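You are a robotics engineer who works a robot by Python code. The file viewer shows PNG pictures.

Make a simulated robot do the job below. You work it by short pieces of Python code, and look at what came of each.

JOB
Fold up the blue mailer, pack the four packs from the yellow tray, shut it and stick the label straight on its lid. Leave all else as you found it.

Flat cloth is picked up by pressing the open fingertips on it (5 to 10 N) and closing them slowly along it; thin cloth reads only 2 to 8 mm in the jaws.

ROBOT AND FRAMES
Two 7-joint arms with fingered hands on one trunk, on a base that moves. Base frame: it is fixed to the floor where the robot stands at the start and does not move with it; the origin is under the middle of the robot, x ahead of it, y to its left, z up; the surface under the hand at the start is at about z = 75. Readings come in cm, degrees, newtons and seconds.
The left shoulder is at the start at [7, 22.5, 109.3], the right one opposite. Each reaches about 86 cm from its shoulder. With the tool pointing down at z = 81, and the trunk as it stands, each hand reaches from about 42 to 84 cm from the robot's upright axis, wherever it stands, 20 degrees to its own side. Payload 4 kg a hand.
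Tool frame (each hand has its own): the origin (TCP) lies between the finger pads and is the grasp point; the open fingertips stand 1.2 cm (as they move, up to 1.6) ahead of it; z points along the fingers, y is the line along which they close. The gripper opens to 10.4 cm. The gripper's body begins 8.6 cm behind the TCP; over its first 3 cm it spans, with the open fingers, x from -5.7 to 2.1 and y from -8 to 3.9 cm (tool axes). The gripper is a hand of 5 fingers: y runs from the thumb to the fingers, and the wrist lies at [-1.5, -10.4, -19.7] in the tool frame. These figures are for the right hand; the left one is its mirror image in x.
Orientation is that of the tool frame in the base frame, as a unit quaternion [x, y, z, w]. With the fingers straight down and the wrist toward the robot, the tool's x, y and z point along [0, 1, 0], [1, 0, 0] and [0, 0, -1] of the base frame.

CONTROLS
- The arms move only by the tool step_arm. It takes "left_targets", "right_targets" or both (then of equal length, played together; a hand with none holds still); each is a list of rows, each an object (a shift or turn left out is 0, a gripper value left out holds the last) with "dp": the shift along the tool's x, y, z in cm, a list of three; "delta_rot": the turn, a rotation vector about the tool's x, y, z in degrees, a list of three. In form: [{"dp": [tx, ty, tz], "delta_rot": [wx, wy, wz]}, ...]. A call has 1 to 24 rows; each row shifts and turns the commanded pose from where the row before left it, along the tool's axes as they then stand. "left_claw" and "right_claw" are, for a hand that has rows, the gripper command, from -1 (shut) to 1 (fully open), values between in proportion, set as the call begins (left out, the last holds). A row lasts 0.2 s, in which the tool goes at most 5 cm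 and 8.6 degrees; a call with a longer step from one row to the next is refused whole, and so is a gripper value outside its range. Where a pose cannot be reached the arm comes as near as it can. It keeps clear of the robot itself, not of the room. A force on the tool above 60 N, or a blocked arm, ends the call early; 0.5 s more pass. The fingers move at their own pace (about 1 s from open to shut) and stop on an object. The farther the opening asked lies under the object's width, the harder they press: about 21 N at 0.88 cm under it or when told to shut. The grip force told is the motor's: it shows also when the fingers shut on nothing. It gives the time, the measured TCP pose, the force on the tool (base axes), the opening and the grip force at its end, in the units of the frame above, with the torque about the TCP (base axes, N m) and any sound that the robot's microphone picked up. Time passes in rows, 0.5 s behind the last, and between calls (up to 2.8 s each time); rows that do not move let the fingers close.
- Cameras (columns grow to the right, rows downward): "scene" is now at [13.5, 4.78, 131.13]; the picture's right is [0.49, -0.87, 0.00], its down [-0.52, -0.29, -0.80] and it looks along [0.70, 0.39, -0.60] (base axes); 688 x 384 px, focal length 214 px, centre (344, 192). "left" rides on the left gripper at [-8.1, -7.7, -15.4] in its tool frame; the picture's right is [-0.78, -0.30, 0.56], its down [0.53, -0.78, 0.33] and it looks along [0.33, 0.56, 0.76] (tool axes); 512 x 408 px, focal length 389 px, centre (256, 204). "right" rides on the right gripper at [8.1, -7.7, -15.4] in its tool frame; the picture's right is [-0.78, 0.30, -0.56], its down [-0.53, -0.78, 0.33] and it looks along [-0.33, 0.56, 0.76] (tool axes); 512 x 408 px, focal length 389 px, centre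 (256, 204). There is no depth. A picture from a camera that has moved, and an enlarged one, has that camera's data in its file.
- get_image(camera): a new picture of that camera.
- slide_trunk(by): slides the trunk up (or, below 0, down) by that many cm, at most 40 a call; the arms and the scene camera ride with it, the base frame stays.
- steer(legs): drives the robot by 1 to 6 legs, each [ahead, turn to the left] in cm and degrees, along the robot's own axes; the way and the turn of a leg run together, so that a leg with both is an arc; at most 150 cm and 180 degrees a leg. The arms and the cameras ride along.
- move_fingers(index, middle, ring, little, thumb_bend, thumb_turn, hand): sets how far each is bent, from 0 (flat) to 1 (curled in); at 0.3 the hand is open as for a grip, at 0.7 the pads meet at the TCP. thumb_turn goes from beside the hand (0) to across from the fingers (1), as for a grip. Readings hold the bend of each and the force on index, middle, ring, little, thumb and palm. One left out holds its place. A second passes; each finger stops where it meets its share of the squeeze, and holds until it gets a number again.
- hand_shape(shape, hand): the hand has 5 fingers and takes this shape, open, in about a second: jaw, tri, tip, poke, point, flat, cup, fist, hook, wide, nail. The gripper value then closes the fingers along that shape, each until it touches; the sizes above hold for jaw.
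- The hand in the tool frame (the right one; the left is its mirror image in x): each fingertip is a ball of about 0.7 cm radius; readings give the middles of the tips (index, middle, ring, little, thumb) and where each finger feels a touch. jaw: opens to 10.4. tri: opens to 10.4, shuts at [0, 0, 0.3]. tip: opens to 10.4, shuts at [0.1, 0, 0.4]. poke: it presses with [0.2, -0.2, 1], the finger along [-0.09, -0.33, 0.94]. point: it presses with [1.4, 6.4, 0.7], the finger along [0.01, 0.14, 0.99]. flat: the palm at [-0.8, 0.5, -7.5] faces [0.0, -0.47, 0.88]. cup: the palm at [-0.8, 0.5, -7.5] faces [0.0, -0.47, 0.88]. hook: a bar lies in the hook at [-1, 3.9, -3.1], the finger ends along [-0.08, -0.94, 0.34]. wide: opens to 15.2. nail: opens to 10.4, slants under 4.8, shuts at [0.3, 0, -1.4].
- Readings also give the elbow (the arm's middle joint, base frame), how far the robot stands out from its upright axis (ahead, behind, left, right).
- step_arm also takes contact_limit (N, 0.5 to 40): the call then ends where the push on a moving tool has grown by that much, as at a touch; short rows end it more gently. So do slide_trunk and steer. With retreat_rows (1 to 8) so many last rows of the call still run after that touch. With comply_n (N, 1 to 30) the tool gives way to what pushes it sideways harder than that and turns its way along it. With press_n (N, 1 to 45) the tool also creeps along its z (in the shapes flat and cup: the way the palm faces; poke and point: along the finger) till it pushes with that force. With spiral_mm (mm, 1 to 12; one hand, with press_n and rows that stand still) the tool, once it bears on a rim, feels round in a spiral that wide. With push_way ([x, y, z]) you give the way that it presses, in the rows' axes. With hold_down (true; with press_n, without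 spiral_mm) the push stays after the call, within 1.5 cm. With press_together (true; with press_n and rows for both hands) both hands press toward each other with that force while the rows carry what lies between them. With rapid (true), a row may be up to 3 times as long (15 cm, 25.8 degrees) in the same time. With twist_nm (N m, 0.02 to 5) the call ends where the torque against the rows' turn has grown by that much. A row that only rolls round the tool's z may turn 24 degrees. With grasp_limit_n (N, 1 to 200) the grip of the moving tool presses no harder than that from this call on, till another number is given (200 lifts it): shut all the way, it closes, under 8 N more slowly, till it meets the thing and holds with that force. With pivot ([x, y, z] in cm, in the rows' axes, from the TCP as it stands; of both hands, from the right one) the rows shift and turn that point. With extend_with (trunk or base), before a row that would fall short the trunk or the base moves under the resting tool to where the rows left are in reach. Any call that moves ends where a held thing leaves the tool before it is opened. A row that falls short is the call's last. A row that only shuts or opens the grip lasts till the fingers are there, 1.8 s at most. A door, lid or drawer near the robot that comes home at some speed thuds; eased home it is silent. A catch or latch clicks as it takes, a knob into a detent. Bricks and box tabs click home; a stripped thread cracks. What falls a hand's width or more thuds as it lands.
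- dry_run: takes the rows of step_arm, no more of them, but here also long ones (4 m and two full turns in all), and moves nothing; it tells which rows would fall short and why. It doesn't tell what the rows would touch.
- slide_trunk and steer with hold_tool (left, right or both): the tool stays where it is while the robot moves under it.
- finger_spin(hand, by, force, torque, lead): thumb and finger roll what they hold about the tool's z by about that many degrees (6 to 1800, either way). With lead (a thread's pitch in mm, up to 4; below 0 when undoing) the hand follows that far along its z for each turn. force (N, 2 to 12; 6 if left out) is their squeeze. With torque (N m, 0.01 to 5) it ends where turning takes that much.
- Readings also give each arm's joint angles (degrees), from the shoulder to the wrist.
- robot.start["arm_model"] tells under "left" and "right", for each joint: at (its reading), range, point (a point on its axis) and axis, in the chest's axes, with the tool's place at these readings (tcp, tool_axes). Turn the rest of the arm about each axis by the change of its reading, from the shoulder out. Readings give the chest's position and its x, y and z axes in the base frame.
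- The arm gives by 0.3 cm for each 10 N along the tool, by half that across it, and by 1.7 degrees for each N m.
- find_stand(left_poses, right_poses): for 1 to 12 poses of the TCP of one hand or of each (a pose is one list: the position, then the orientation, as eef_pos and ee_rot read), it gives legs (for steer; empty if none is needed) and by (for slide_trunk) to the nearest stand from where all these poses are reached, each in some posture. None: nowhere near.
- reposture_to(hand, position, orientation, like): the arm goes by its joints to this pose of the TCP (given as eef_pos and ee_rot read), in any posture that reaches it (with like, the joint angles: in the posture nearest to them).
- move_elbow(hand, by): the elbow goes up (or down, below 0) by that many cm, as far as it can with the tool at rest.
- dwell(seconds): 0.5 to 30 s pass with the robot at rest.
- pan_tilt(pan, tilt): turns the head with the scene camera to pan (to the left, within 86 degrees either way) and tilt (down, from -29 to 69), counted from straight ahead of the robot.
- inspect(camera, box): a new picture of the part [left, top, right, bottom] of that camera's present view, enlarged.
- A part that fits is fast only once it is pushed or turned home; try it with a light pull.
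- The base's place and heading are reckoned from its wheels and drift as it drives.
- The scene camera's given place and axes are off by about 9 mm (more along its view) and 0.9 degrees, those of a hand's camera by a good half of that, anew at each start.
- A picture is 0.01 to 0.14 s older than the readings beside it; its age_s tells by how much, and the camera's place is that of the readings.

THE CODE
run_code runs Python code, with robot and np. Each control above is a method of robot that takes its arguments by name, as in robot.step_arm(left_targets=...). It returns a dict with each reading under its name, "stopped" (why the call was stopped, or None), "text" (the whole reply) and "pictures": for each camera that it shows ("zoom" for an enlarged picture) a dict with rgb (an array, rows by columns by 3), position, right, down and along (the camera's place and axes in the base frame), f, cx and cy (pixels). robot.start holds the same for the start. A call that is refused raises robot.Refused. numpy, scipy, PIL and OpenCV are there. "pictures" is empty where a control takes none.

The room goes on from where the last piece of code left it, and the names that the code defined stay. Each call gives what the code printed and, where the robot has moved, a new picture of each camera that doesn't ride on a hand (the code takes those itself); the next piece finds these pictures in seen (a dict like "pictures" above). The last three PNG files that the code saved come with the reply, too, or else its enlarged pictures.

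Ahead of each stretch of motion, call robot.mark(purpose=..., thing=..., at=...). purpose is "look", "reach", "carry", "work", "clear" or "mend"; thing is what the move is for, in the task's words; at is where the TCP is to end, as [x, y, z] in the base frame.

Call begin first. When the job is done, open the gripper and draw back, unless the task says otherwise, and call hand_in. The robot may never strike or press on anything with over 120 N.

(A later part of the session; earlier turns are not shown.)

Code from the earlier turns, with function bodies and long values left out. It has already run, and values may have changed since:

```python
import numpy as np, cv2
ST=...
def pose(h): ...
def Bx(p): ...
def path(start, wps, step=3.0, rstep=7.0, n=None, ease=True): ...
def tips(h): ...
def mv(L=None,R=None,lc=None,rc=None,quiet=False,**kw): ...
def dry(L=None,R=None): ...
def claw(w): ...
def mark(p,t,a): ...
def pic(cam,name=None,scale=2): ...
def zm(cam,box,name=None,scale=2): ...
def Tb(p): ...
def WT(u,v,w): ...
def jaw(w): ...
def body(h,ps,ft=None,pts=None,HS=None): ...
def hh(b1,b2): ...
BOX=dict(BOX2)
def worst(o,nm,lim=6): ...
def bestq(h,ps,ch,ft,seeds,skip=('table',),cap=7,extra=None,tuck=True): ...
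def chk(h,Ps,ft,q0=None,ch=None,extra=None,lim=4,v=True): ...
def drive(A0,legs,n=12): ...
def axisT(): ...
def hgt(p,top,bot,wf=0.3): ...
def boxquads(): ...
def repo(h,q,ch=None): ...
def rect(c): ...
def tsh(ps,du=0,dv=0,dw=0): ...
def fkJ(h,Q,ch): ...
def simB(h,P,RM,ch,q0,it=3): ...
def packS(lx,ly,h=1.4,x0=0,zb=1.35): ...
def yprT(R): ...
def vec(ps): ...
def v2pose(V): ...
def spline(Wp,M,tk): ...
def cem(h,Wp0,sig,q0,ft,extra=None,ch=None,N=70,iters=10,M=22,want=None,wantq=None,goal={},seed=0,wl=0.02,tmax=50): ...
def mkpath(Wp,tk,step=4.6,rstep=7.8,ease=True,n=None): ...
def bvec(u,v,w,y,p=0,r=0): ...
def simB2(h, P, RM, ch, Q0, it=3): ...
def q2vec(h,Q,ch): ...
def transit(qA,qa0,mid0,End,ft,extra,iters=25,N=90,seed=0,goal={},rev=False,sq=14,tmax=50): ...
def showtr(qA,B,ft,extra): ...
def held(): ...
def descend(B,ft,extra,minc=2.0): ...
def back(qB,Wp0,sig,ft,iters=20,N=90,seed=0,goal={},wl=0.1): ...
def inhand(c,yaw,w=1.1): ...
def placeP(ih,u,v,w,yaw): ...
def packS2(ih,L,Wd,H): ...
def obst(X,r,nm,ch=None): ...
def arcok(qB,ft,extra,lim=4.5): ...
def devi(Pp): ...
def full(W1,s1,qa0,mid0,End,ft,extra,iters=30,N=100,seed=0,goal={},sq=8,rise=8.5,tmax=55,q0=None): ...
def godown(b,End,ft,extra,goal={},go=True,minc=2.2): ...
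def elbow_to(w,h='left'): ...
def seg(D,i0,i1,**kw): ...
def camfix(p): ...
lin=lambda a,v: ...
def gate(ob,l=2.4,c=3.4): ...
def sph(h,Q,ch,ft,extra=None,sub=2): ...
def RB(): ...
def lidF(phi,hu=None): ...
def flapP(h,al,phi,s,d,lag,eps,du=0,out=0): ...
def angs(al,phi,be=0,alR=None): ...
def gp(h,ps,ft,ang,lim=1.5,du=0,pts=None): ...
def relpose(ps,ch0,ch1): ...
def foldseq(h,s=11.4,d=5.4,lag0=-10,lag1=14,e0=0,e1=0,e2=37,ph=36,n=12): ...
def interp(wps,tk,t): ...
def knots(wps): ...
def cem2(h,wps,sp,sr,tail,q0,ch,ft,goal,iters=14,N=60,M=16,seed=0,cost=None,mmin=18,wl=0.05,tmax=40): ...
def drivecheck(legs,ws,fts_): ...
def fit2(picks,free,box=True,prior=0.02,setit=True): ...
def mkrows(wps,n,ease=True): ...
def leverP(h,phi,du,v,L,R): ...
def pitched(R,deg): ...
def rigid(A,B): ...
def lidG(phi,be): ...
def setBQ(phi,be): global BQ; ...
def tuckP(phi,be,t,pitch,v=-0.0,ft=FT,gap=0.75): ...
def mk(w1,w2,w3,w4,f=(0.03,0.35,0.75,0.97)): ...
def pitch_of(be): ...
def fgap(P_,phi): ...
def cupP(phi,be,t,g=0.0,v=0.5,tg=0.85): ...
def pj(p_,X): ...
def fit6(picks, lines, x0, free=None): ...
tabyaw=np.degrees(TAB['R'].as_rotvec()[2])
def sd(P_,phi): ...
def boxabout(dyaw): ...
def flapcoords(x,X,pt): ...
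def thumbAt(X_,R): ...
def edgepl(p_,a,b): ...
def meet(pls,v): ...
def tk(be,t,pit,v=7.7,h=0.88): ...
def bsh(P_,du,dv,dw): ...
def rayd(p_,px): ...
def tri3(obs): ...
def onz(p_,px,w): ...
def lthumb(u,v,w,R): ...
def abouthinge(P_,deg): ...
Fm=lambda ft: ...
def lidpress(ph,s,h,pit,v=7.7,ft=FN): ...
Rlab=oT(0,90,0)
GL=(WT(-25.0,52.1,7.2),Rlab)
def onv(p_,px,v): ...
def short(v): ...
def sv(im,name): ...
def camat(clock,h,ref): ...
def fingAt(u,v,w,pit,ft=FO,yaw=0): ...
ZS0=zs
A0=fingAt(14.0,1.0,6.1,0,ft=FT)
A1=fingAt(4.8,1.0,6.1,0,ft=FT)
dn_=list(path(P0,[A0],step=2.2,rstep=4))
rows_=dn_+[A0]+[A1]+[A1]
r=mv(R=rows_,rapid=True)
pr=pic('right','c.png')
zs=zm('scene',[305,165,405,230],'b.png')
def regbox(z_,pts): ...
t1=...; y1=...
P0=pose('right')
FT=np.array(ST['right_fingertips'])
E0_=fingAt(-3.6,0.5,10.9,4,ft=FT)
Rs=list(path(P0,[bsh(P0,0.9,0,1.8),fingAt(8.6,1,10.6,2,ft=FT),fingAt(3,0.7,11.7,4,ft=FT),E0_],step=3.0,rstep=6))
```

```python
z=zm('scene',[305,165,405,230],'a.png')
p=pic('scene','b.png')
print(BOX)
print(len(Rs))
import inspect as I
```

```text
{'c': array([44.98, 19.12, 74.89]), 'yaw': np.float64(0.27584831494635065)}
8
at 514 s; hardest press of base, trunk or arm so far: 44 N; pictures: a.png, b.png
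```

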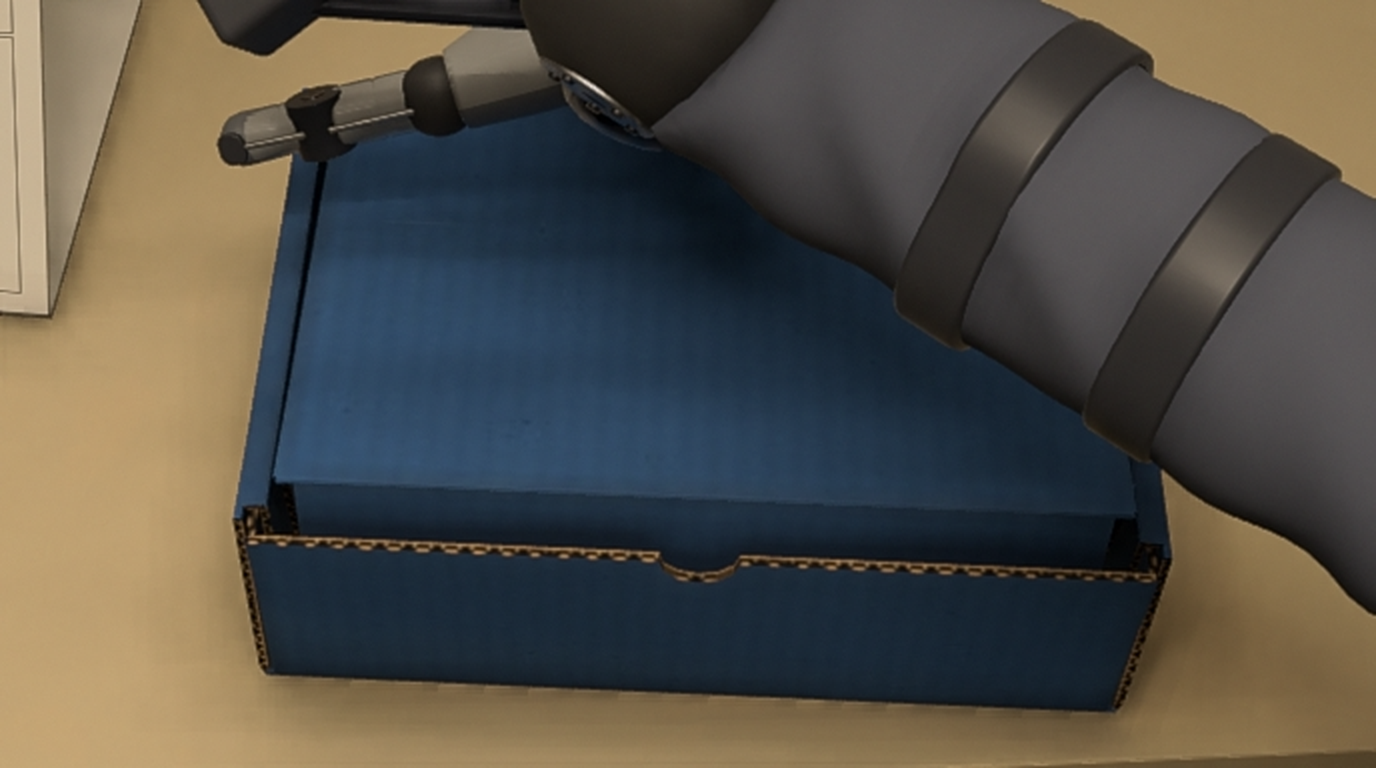

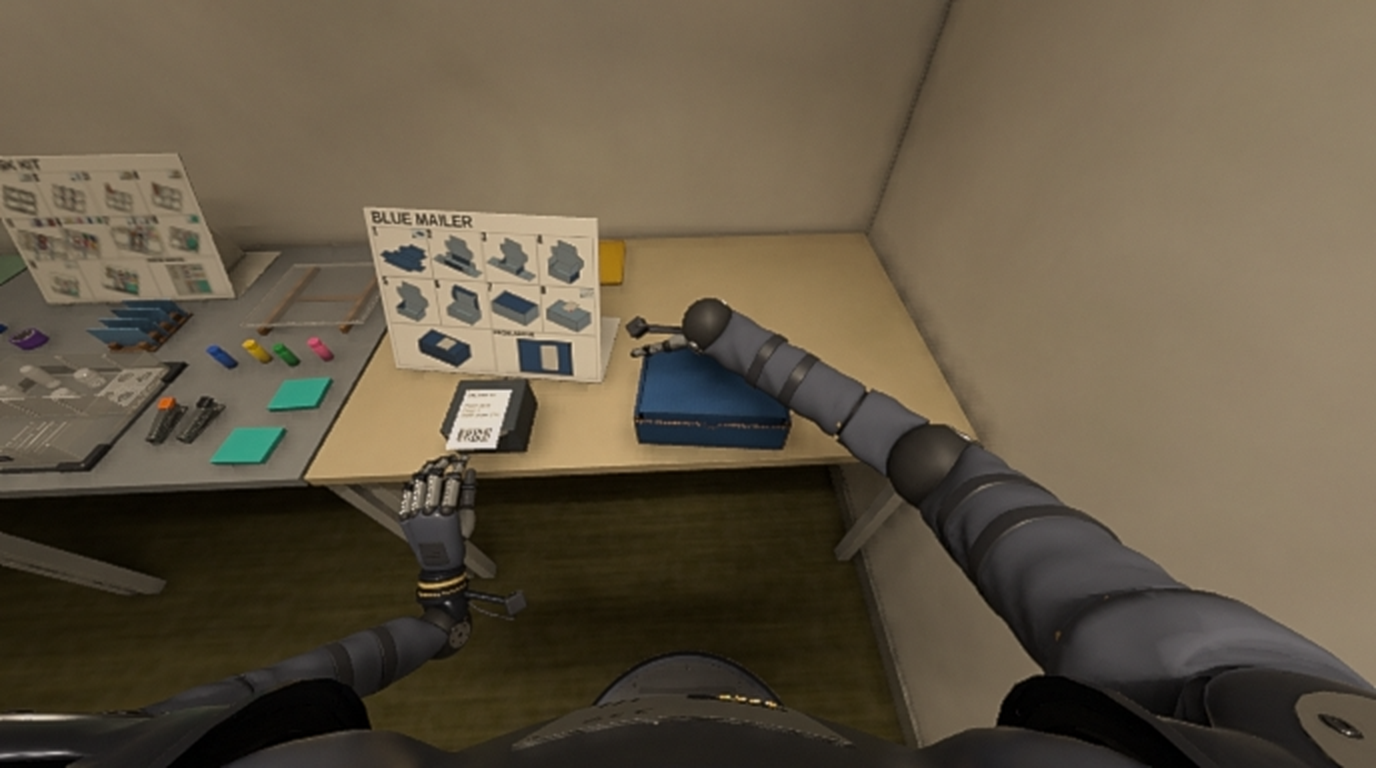

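```python
ft=np.array(tips('right')) if callable(tips) else None
print(ft)
for P in Rs:
    print(np.round(Bx(P[0]),2), np.round([Bx(P[0]+P[1].apply(FT[i])) for i in range(4)],1).tolist())
print(FT)
print(ST.keys())
```

```text
[[53.75 22.37 80.87]
 [53.62 20.68 80.86]
 [53.87 19.13 81.32]
 [54.04 17.58 82.46]
 [46.35 32.4  88.13]]
[5.91 2.71 7.28] [[9.4, 3.2, 6.9], [9.3, 1.5, 6.8], [9.5, -0.0, 7.3], [9.7, -1.6, 8.4]]
[6.01 2.57 9.33] [[9.5, 3.1, 9.0], [9.4, 1.4, 8.9], [9.6, -0.2, 9.4], [9.8, -1.7, 10.5]]
[ 4.65  2.09 11.19] [[8.2, 2.6, 10.9], [8.0, 0.9, 10.9], [8.3, -0.6, 11.3], [8.4, -2.2, 12.5]]
[ 1.81  1.94 11.77] [[5.3, 2.5, 11.6], [5.2, 0.8, 11.5], [5.4, -0.8, 12.0], [5.5, -2.3, 13.1]]
[-1.18  1.83 11.9 ] [[2.3, 2.4, 11.7], [2.2, 0.7, 11.7], [2.4, -0.9, 12.2], [2.5, -2.4, 13.3]]
[-3.94  1.73 11.7 ] [[-0.4, 2.3, 11.5], [-0.5, 0.6, 11.5], [-0.3, -1.0, 12.0], [-0.2, -2.5, 13.1]]
[-6.02  1.68 11.35] [[-2.5, 2.2, 11.2], [-2.6, 0.5, 11.1], [-2.4, -1.0, 11.6], [-2.3, -2.6, 12.7]]
[-6.99  1.66 11.1 ] [[-3.5, 2.2, 10.9], [-3.6, 0.5, 10.9], [-3.4, -1.1, 11.4], [-3.3, -2.6, 12.5]]
[[ 0.53  3.5   0.42]
 [-1.16  3.37  0.44]
 [-2.72  3.62 -0.01]
 [-4.27  3.79 -1.14]
 [10.5  -3.92 -6.9 ]]
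dict_keys(['stopped', 'text', 'clock', 'left_eef_pos', 'left_ee_rot', 'left_ft_force', 'left_moment', 'left_gripper_width', 'left_finger_force', 'left_shape', 'left_bend', 'left_finger forces', 'left_fingertips', 'left_joint angles', 'left_elbow', 'right_eef_pos', 'right_ee_rot', 'right_ft_force', 'right_moment', 'right_gripper_width', 'right_finger_force', 'right_shape', 'right_bend', 'right_finger forces', 'right_fingertips', 'right_joint angles', 'right_elbow', 'trunk travel left (down, up)', 'robot x, y, heading', 'stands out', 'chest position', 'chest axes', 'head pan, tilt', 'pictures', 'arm_model', "left joints allow a turn about the tool's z of", "right joints allow a turn about the tool's z of", 'the right forearm leant on something, up to 60 N', 'hardest press of base, trunk or arm so far', 'stops so far', 'stopped in row 6 (right hand)', 'left_mean force', 'right_mean force', 'right_still pressing with', 'right_touch', 'left_touch', 'stopped in row 8 (left hand)', 'stopped in row 4 (right hand)', 'stopped in row 9 (right hand)', 'stopped in row 7 (left hand)', 'stopped in row 6 (left hand)', 'heard', 'left_still pressing with', 'cut short', 'stopped in row 4 (left hand)', 'stopped in row 5 (right hand)'])
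at 514 s; hardest press of base, trunk or arm so far: 44 N; pictures: none, as the robot has not moved
```

```python
mark('work','lid of the blue mailer',E0_[0]+np.array([0,0,-1.8]))
r=mv(R=Rs)
P=pose('right')
Ps=[bsh(P,0,0,-d) for d in (0.5,1.0,1.4,1.8,2.1,2.3)]
r=mv(R=Ps,contact_limit=12)
print(r['text'])
print(np.round([Bx(t) for t in tips('right')],2))
z=zm('scene',[305,165,405,230],'a.png')
```

```text
clock: 515.6 | right joints allow a turn about the tool's z of: [30.0, -240.0] | hardest press of base, trunk or arm so far: 44 N | stops so far: 1  
  right box [-7.14  1.27 11.06] F [ 0.2  0.5 -0.7] M [-0.02, -0.02, -0.02] w 12.83 ff [0.0, 0.0, 0.1, 0.1, 0.1, 0.1] elb [17.32, -9.6, 97.43] q [43.4, 19.7, -64.6, 108.7, 9.4, -93.8, 68.5]
clock: 517.2 | right_touch: [-, [-0.78, 3.01, 1.29], -, -, -] | right joints allow a turn about the tool's z of: [40.0, -230.0] | hardest press of base, trunk or arm so far: 44 N | stops so far: 1  
  right box [-7.03  1.39  9.16] F [-0.  -0.9  7. ] M [-0.09, -0.23, -0.03] w 12.82 ff [0.0, 8.1, 0.0, 0.0, 0.1, 0.0] elb [16.62, -9.96, 96.75] q [42.7, 20.0, -66.4, 106.7, 7.9, -90.9, 69.9]
clock: 517.2
left_eef_pos: [26.82, 56.4, 82.03]
left_ee_rot: [0.475, 0.525, 0.524, 0.474]
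left_ft_force: [0.2, -0.3, 0.2]
left_moment: [-0.03, 0.0, 0.0]
left_gripper_width: 2.78
left_finger_force: 0.0
left_shape: jaw
left_bend: [0.6, 0.6, 0.6, 0.6, 0.59, 1.0]
left_finger forces: [0.0, 0.1, 0.0, 0.0, 0.0, 0.1]
left_fingertips: [[-0.62, 2.07, 0.44], [1.08, 1.98, 0.35], [2.85, 1.99, -0.01], [4.2, 2.27, -1.19], [0.04, -2.03, 0.27]]
left_joint angles: [1.3, 48.5, -62.1, 79.2, 69.3, 95.3, -27.1]
left_elbow: [-8.11, 66.95, 96.34]
right_eef_pos: [37.94, 20.48, 84.05]
right_ee_rot: [0.707, 0.706, 0.028, 0.029]
right_ft_force: [0.0, -0.9, 7.0]
right_moment: [-0.09, -0.23, -0.03]
right_gripper_width: 12.82
right_finger_force: 4.1
right_shape: fingers
right_bend: [0.49, 0.51, 0.48, 0.48, 0.29, 0.11]
right_finger forces: [0.0, 8.1, 0.0, 0.0, 0.1, 0.0]
right_fingertips: [[0.53, 3.5, 0.42], [-1.15, 3.18, 0.43], [-2.72, 3.62, -0.01], [-4.27, 3.79, -1.14], [10.5, -3.92, -6.9]]
right_touch: [-, [-0.78, 3.01, 1.29], -, -, -]
right_joint angles: [42.7, 20.0, -66.4, 106.7, 7.9, -90.9, 69.9]
right_elbow: [16.62, -9.96, 96.75]
right joints allow a turn about the tool's z of: [40.0, -230.0]
trunk travel left (down, up): [-68.9, 25.1]
robot x, y, heading: [-13.9, 20.38, 3.6]
stands out: [58.2, 27.0, 53.6, 38.9]
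chest position: [-14.11, 20.26, 119.47]
chest axes: [[0.9983, 0.0581, 0.0008], [-0.0581, 0.9983, -0.0001], [-0.0008, 0.0, 1.0]]
head pan, tilt: [-0.1, 50.0]
hardest press of base, trunk or arm so far: 44 N
stops so far: 1
[[ -3.5    1.9    9.03]
 [ -3.83   0.22   8.99]
 [ -3.44  -1.35   9.47]
 [ -3.37  -2.9   10.61]
 [-11.43  11.93  15.71]]
at 517 s; hardest press of base, trunk or arm so far: 44 N; pictures: scene, a.png
```

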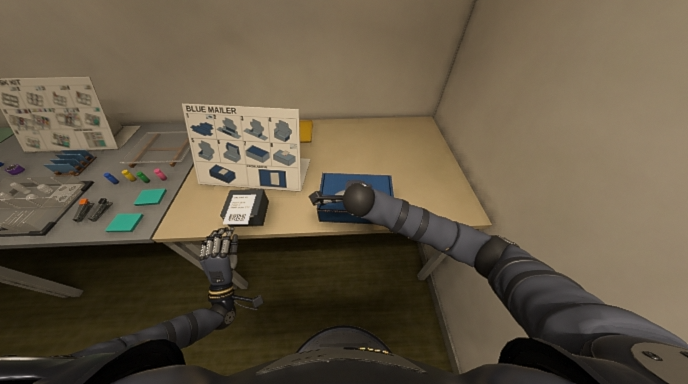

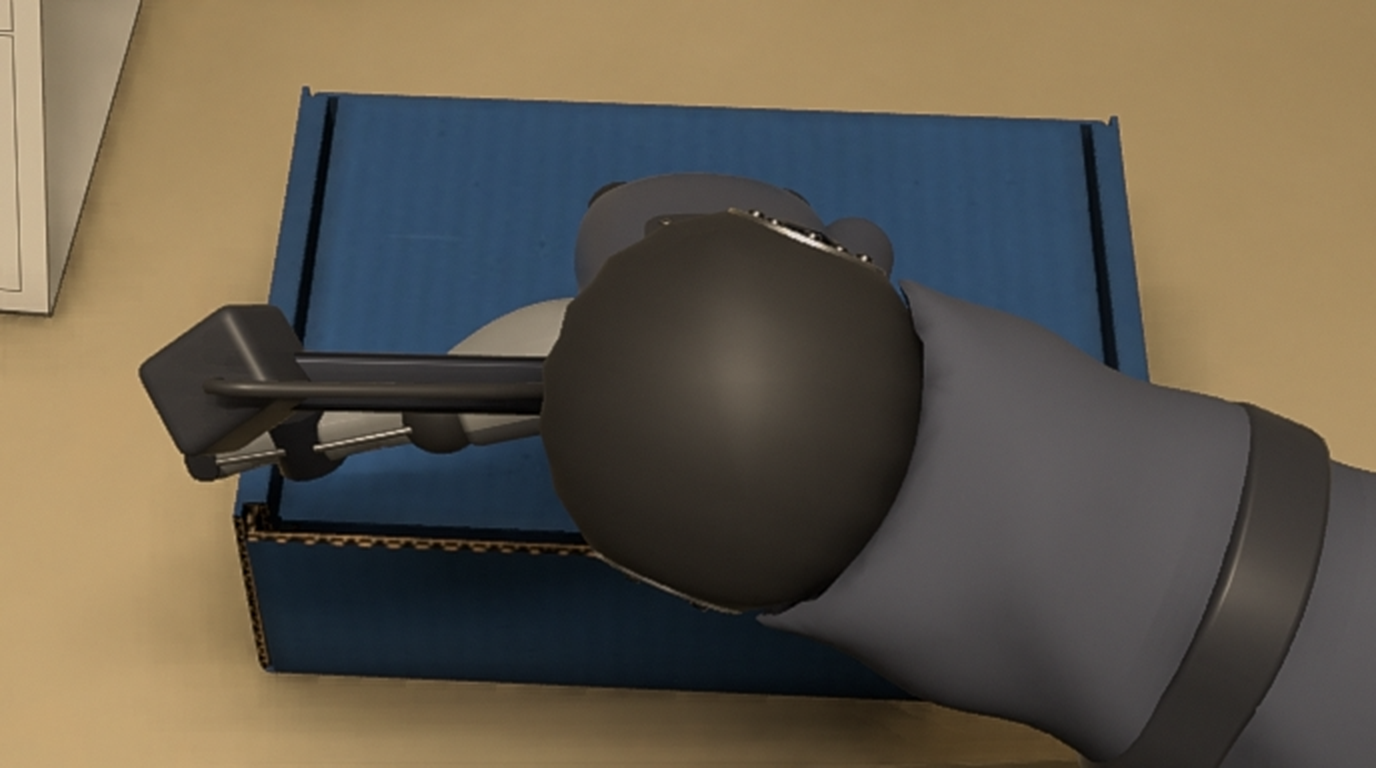

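```python
P=pose('right')
RW=fingAt(3.5,-13.5,13.0,0,ft=FT)
Ps=path(P,[bsh(P,0,0,1.2),bsh(P,0.5,-1.5,3.2),RW],step=3.0)
d=dry(R=Ps); print(d if isinstance(d,str) else d)
mark('clear','lid of the blue mailer',RW[0])
r=mv(R=Ps)
print(np.round(Tb(np.array(ST['right_elbow'])),1))
z=zm('scene',[305,165,405,230],'a.png')
```

```text
dry: every row is in reach
True
clock: 519.3 | right joints allow a turn about the tool's z of: [130.0, -200.0] | hardest press of base, trunk or arm so far: 44 N | stops so far: 1  
  right box [  0.1  -12.39  13.35] F [-0.2 -0.6  0. ] M [0.0, -0.02, -0.01] w 12.83 ff [0.1, 0.0, 0.0, 0.1, 0.0, 0.0] elb [16.16, -18.66, 101.25] q [46.6, 36.4, -52.8, 103.5, 28.9, -81.6, 53.0]
[-47.2 -21.4  26.4]
at 519 s; hardest press of base, trunk or arm so far: 44 N; pictures: scene, a.png
```

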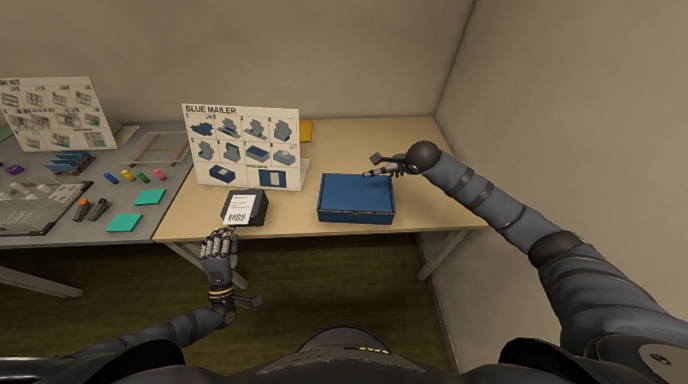

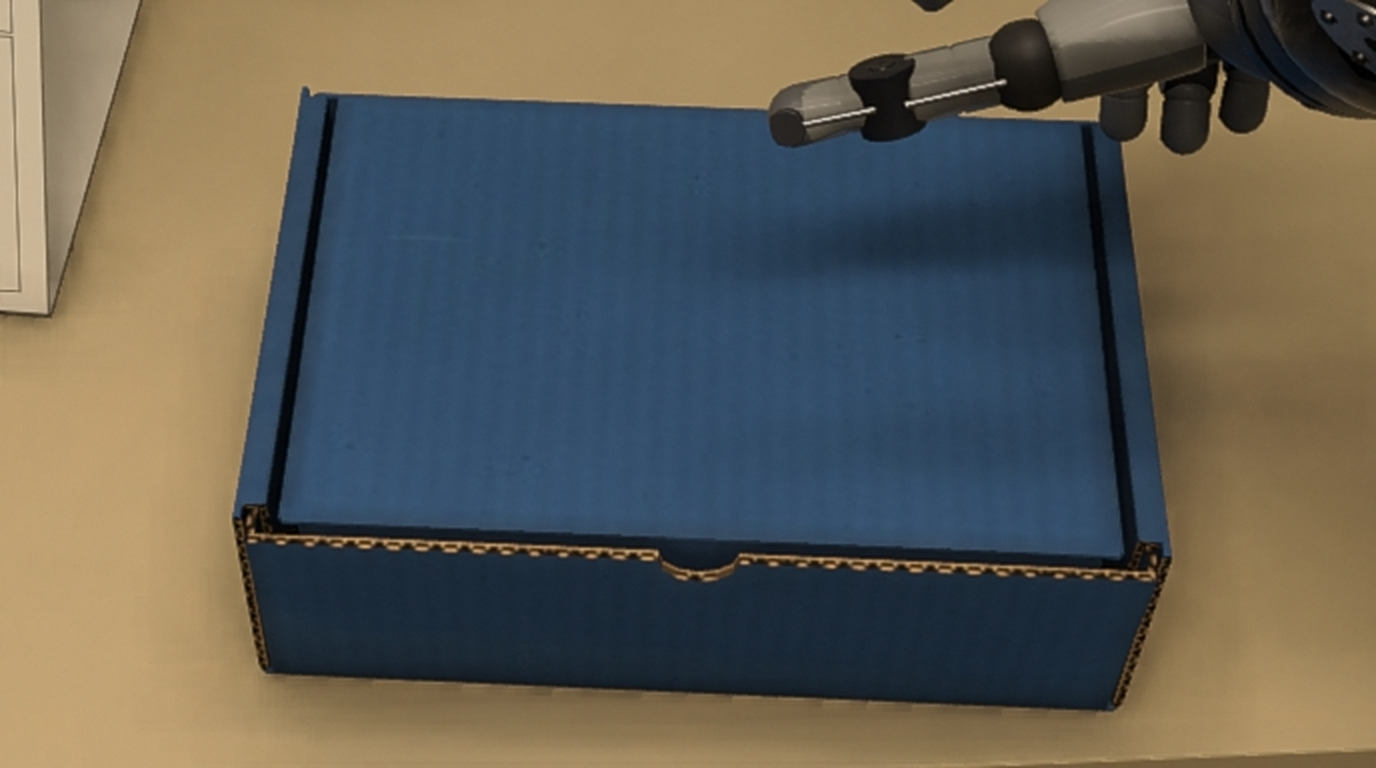

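```python
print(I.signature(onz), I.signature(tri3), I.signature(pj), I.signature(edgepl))
for px in [(279,521),(1122,557),(335,98),(1083,124)]:
    print(px,[ (w,np.round(Bx(onz(z,px,w))[:2],2).tolist()) for w in (7.5,8.0,8.5)])
pr=pic('right','b.png')
zl=zm('scene',[215,180,280,236],'c.png')
pl=pic('left','a.png')
```

```text
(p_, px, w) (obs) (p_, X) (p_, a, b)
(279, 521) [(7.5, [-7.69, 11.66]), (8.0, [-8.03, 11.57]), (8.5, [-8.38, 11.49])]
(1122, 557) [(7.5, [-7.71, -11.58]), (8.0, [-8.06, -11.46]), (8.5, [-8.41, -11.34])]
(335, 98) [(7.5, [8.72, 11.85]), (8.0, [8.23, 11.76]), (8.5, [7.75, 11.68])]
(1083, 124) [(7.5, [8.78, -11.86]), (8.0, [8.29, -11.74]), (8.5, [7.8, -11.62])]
at 519 s; hardest press of base, trunk or arm so far: 44 N; pictures: b.png, c.png, a.png
```

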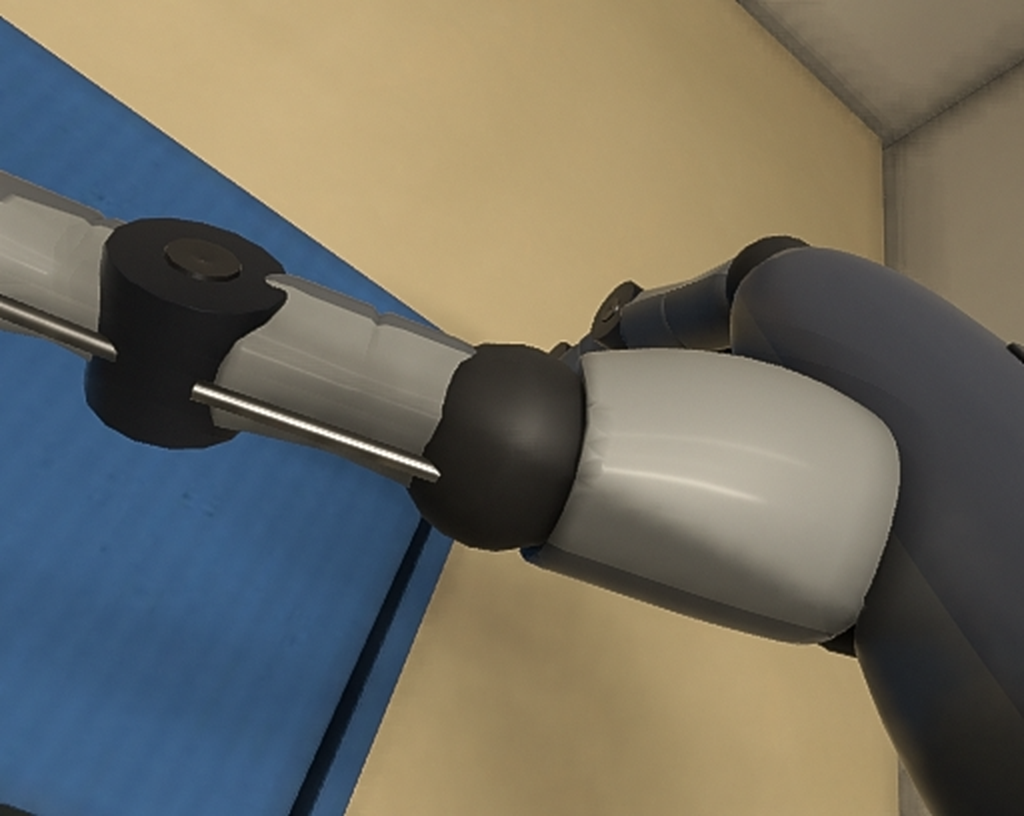

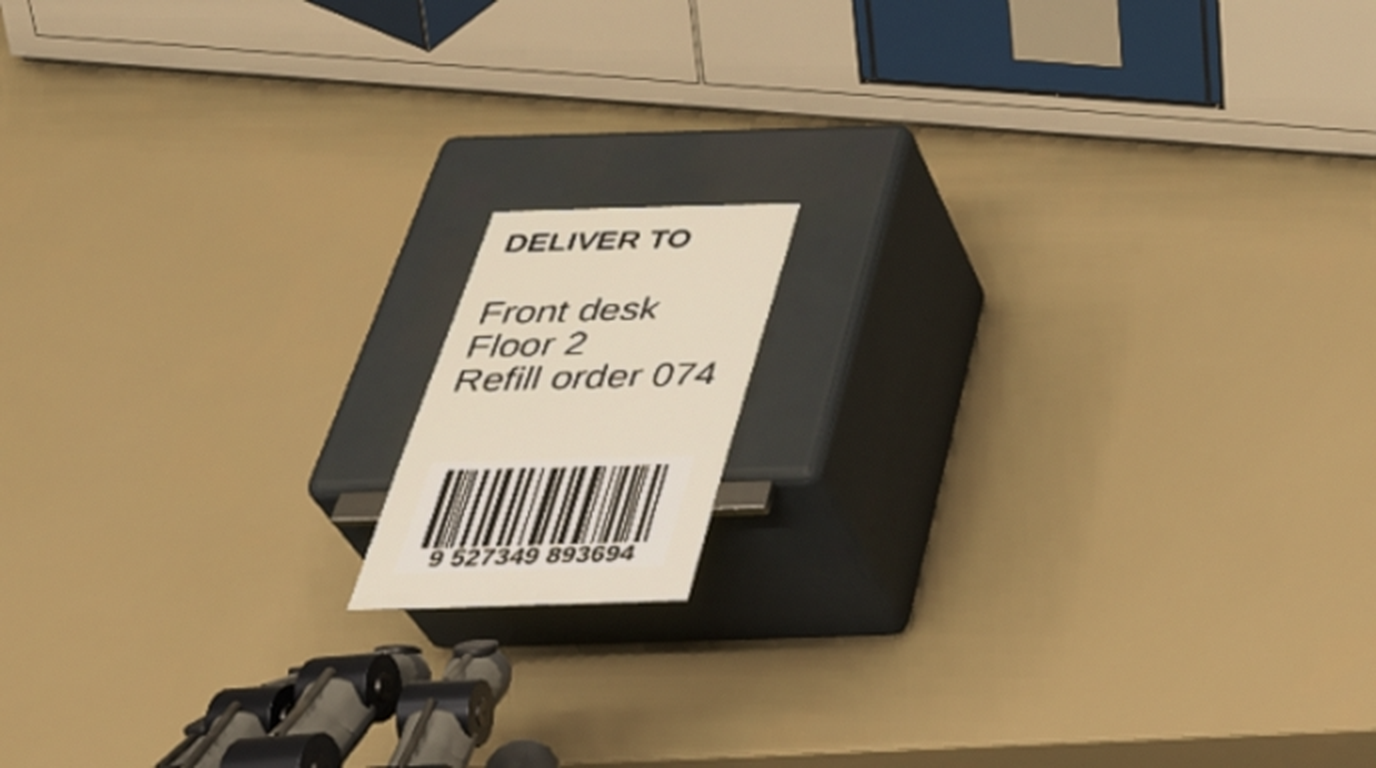

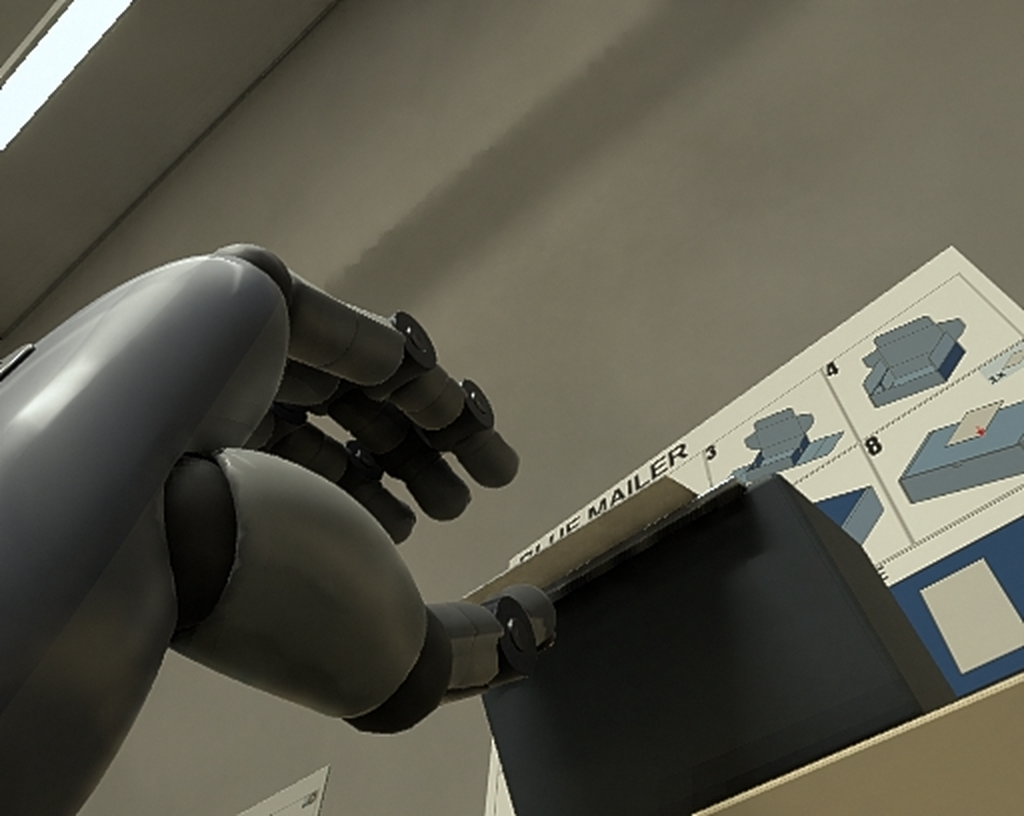

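```python
X,res=tri3([(pl,(668,477)),(zl,(688,599))])[:2] if isinstance(tri3([(pl,(668,477)),(zl,(688,599))]),tuple) else (tri3([(pl,(668,477)),(zl,(688,599))]),None)
print(np.round(Tb(X),2),res)
for px in [(347,610),(688,599),(801,204),(493,212)]: print(np.round(Tb(onz(zl,px,7.15)),2))
print(np.round(Tb(pose('left')[0]),2), np.round(Tb(GL[0]),2))
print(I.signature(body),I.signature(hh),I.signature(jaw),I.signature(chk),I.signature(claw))
```

```text
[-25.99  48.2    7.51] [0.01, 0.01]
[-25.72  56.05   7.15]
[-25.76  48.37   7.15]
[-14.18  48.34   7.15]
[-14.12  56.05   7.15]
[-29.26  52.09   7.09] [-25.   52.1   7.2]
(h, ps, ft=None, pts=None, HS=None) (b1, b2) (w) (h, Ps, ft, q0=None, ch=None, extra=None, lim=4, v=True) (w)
at 519 s; hardest press of base, trunk or arm so far: 44 N; pictures: none, as the robot has not moved
```

```python
GL2=(WT(-25.05,52.15,7.35),Rlab)
mark('reach','label',GL2[0])
Ps=path(pose('left'),[GL2],step=1.6)
r=mv(L=Ps)
r=mv(L=[GL2]*3,lc=-1,grasp_limit_n=14)
print(ST['left_gripper_width'],ST['left_finger forces'],ST['left_fingertips'],ST.get('left_touch'),ST['left_ft_force'])
zl=zm('scene',[215,180,280,236],'c.png')
pl=pic('left','a.png')
```

```text
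clock: 520.8 | left joints allow a turn about the tool's z of: [120.0, -310.0] | hardest press of base, trunk or arm so far: 44 N | stops so far: 1  
  left box [-13.79  37.63   7.38] F [ 0.2 -0.3 -0.5] M [0.01, -0.03, 0.01] w 2.78 ff [0.1, 0.1, 0.0, 0.0, 0.1, 0.0] elb [-6.43, 65.39, 95.51] q [5.7, 46.1, -60.6, 75.2, 69.9, 90.9, -24.9]
clock: 521.8 | left_mean force: [0.12, -0.32, 0.49] | left_touch: [[-0.61, 0.3, 0.5], [1.07, 0.3, 0.56], -, -, -] | right_mean force: [0.22, -0.17, -0.05] | left joints allow a turn about the tool's z of: [120.0, -310.0] | hardest press of base, trunk or arm so far: 44 N | stops so far: 1  
  left box [-13.81  37.72   7.32] F [-0.1 -0.1  2.3] M [0.02, -0.02, 0.01] w 0.48 ff [0.7, 1.3, 0.1, 0.0, 0.0, 0.0] elb [-6.33, 65.82, 95.07] q [5.9, 46.0, -60.6, 74.8, 69.8, 90.9, -24.6]
0.48 [0.7, 1.3, 0.1, 0.0, 0.0, 0.0] [[-0.6, 0.87, 0.38], [1.09, 0.93, 0.49], [2.83, 1.05, -0.01], [4.32, 0.74, -1.22], [0.06, -1.08, 0.24]] [[-0.61, 0.3, 0.5], [1.07, 0.3, 0.56], None, None, None] [-0.1, -0.1, 2.3]
at 522 s; hardest press of base, trunk or arm so far: 44 N; pictures: scene, c.png, a.png
```

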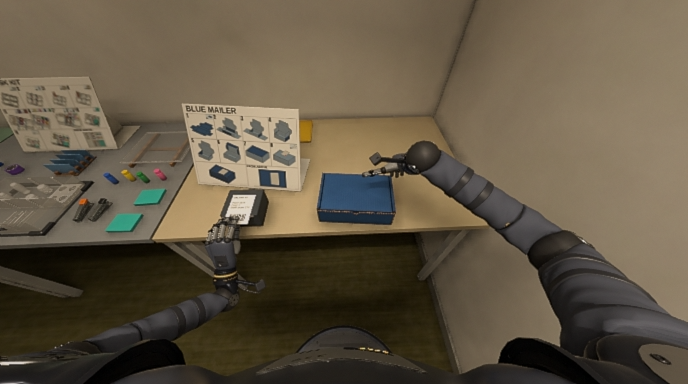

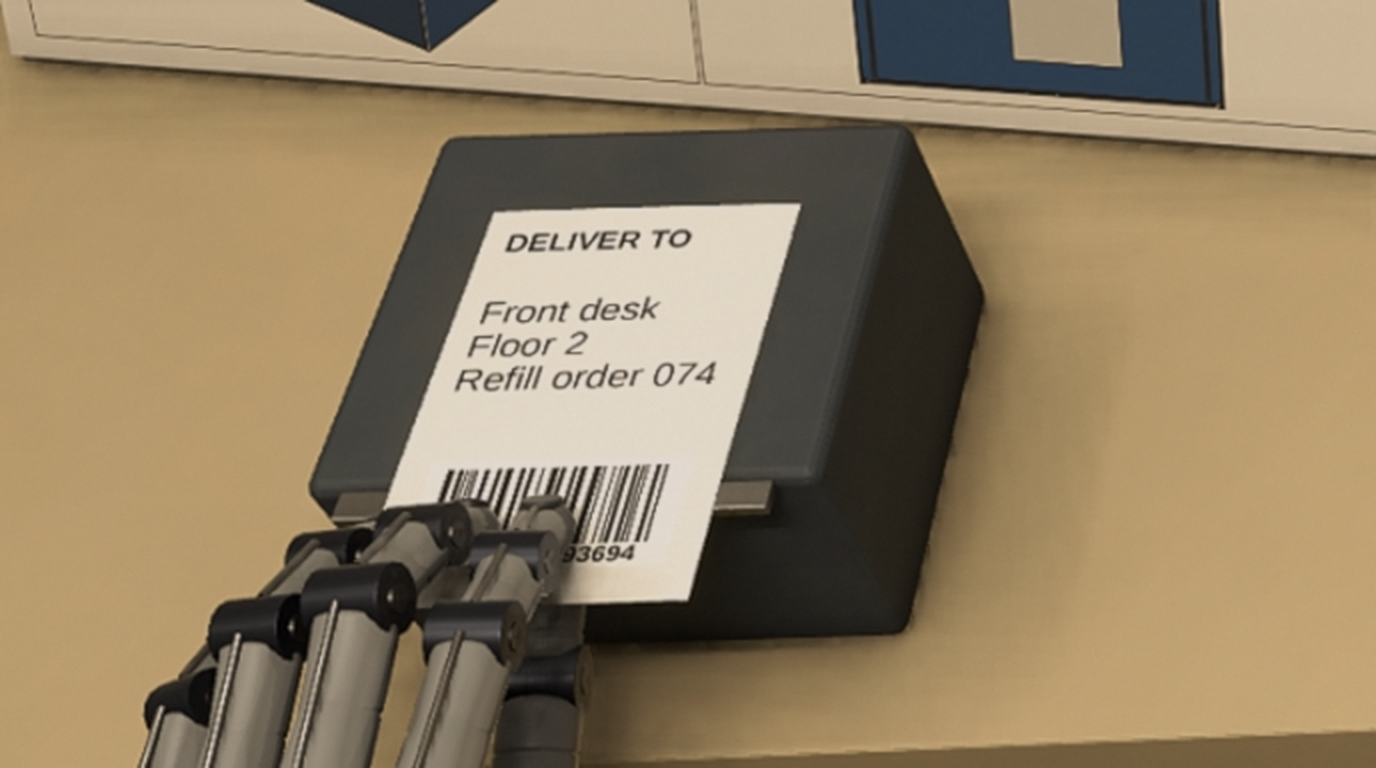

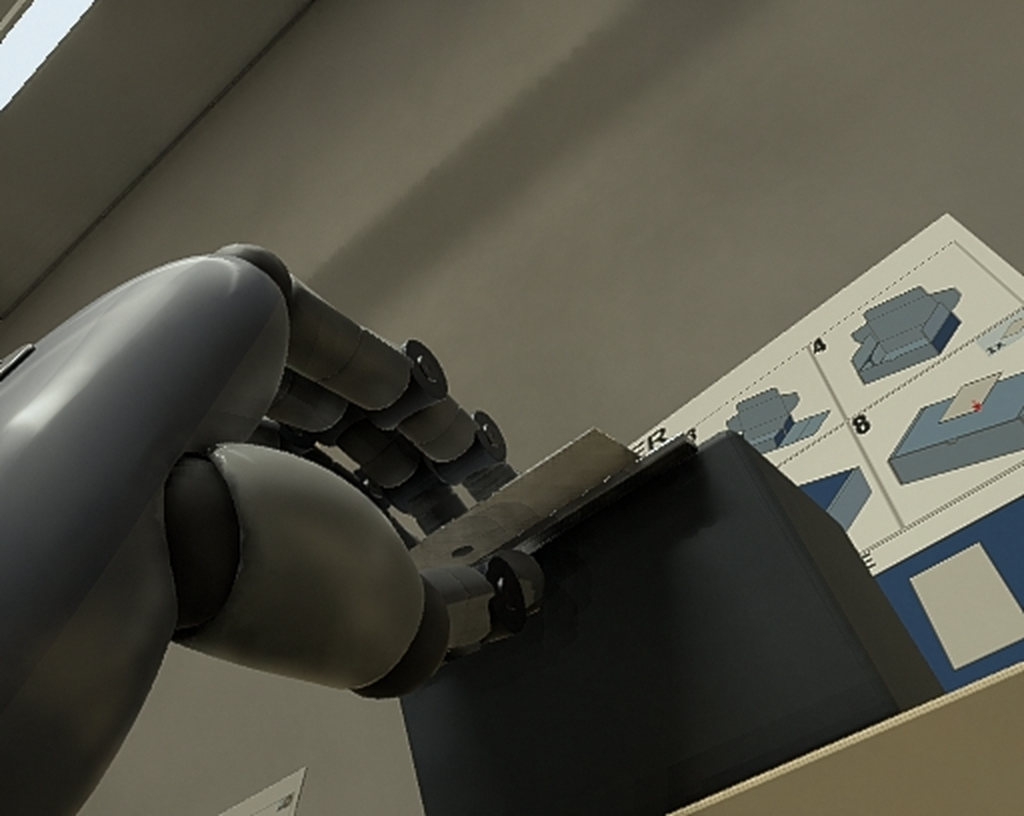

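```python
GL3=(WT(-25.05,52.15,7.52),Rlab)
r=mv(L=[GL3]*4)
print(ST['left_gripper_width'],ST['left_finger_force'],ST['left_finger forces'],ST['left_fingertips'],ST.get('left_touch'),ST['left_ft_force'])
zl=zm('scene',[215,180,280,236],'c.png')
pl=pic('left','a.png')
```

```text
clock: 522.7 | left_mean force: [0.54, 0.73, 0.86] | left_touch: [[-0.64, 0.1, 0.4], [0.99, 0.11, 0.31], [2.83, 0.17, 0.01], -, [-0.09, 0.11, 0.15]] | right_mean force: [0.26, -0.1, 0.11] | left joints allow a turn about the tool's z of: [120.0, -220.0] | hardest press of base, trunk or arm so far: 44 N | stops so far: 1  
  left box [-13.8   37.72   7.49] F [0.  1.1 1.5] M [0.01, -0.02, -0.02] w 0.14 ff [7.7, 1.4, 1.6, 0.0, 7.3, 0.1] elb [-6.12, 65.81, 95.86] q [5.8, 46.3, -60.5, 75.4, 69.9, 90.7, -25.0]
0.14 13.7 [7.7, 1.4, 1.6, 0.0, 7.3, 0.1] [[-0.57, 0.49, 0.45], [0.99, 0.68, 0.3], [2.86, 0.66, -0.02], [4.17, 0.48, -1.21], [-0.08, -0.52, 0.19]] [[-0.64, 0.1, 0.4], [0.99, 0.11, 0.31], [2.83, 0.17, 0.01], None, [-0.09, 0.11, 0.15]] [0.0, 1.1, 1.5]
at 523 s; hardest press of base, trunk or arm so far: 44 N; pictures: scene, c.png, a.png
```

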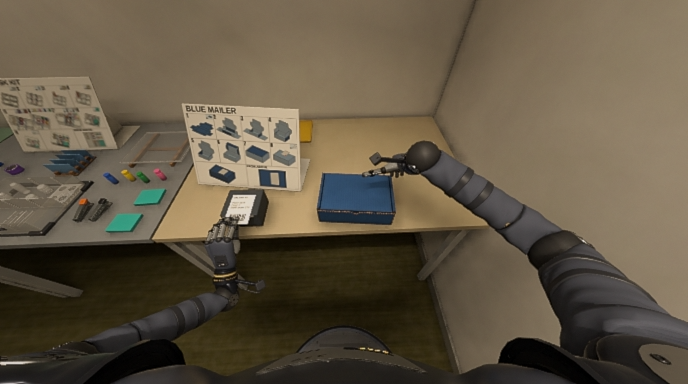

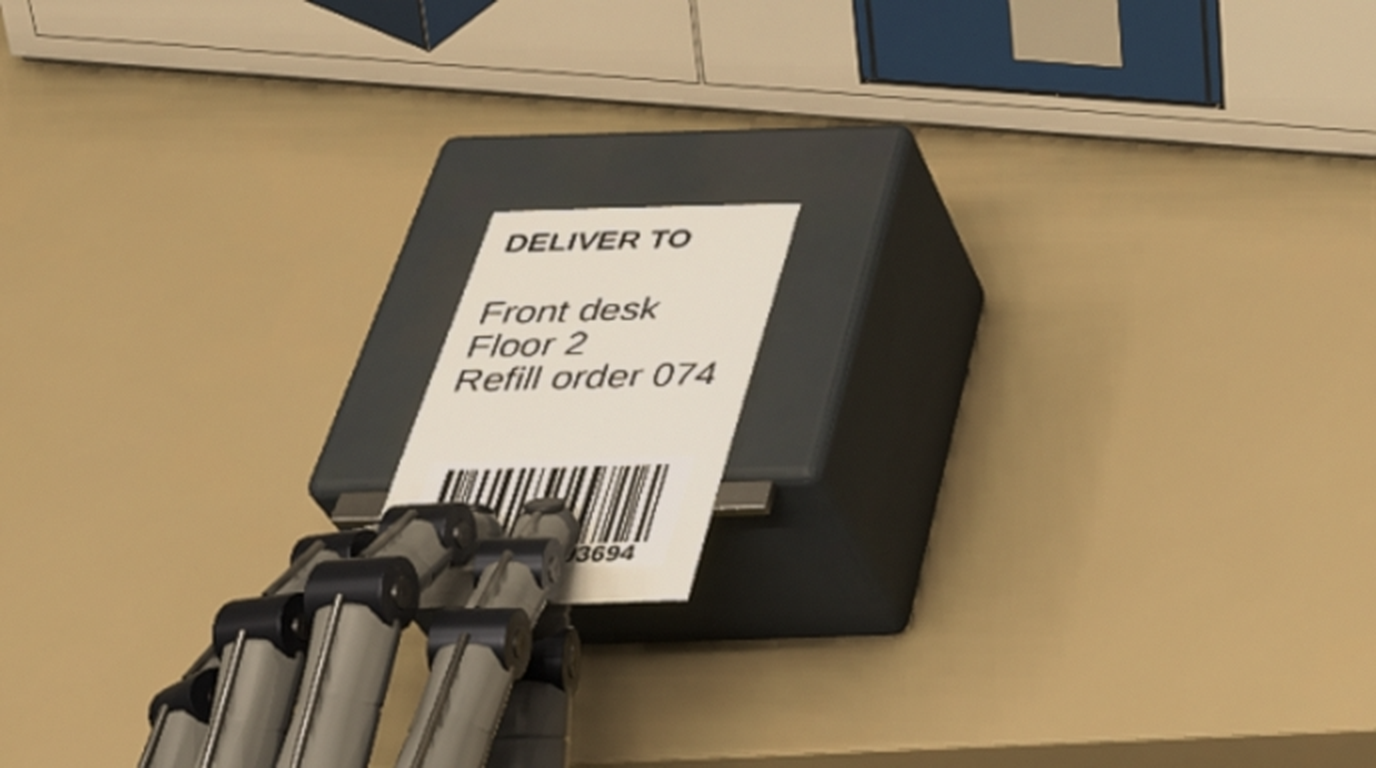

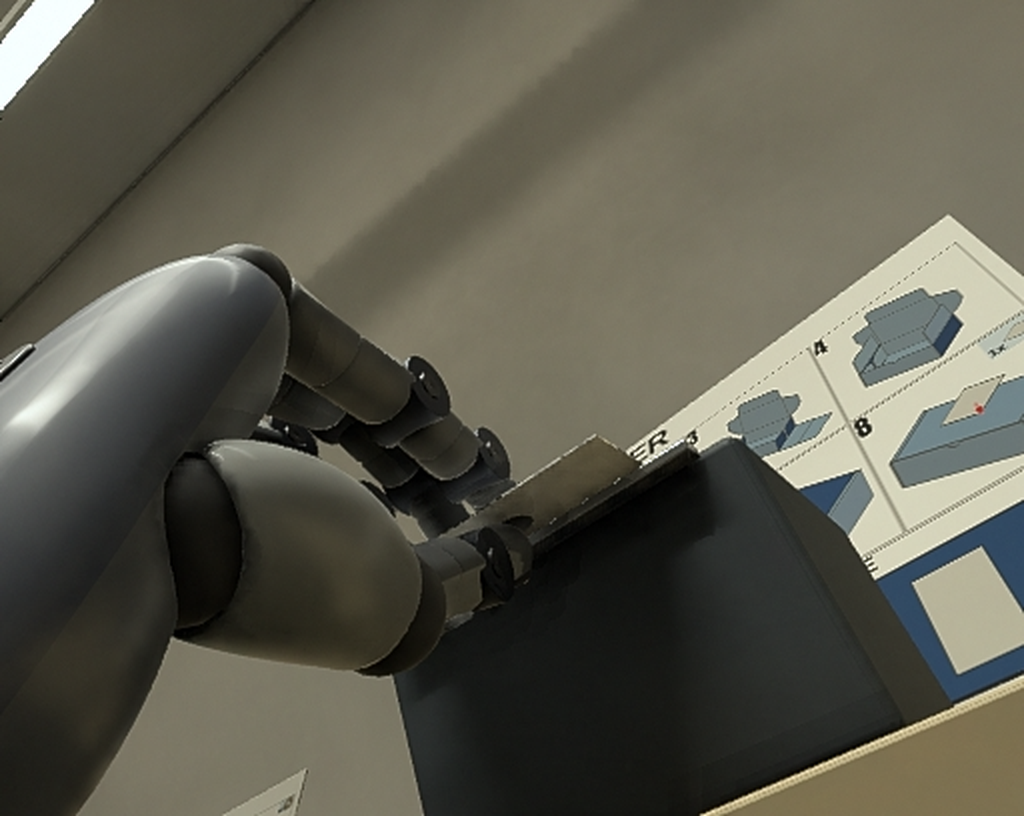

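```python
P1=(WT(-25.7,52.15,7.8),Rlab);P2=(WT(-26.8,52.0,8.8),Rlab);P3=(WT(-27.6,51.0,11.5),Rlab)
Ps=[(WT(-25.3,52.15,7.6),Rlab),P1,(WT(-26.2,52.1,8.2),Rlab),P2,(WT(-27.3,51.7,9.9),Rlab),P3]
mark('carry','label',P3[0])
r=mv(L=Ps,contact_limit=10)
print(r['stopped'],ST['left_gripper_width'],ST['left_finger_force'],ST['left_finger forces'],ST['left_fingertips'],ST.get('left_touch'),ST['left_ft_force'])
zl=zm('scene',[205,175,280,245],'c.png')
pl=pic('left','a.png')
```

```text
clock: 525.4 | left_touch: [[-0.53, 0.01, 0.23], [1.17, 0.23, 0.17], -, -, [-0.14, 0.06, 0.24]] | left joints allow a turn about the tool's z of: [120.0, -160.0] | hardest press of base, trunk or arm so far: 44 N | stops so far: 1  
  left box [-16.14  36.22  11.55] F [ 0.7  0.1 -0.2] M [0.0, 0.03, -0.02] w 0.12 ff [7.4, 3.0, 0.0, 0.0, 10.3, 0.0] elb [-8.0, 68.81, 98.09] q [2.4, 52.9, -60.7, 89.6, 71.2, 90.4, -32.5]
None 0.12 13.9 [7.4, 3.0, 0.0, 0.0, 10.3, 0.0] [[-0.57, 0.49, 0.45], [1.07, 0.82, 0.27], [2.71, 0.47, -0.12], [4.17, 0.48, -1.21], [-0.01, -0.42, 0.16]] [[-0.53, 0.01, 0.23], [1.17, 0.23, 0.17], None, None, [-0.14, 0.06, 0.24]] [0.7, 0.1, -0.2]
at 525 s; hardest press of base, trunk or arm so far: 44 N; pictures: scene, c.png, a.png
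```

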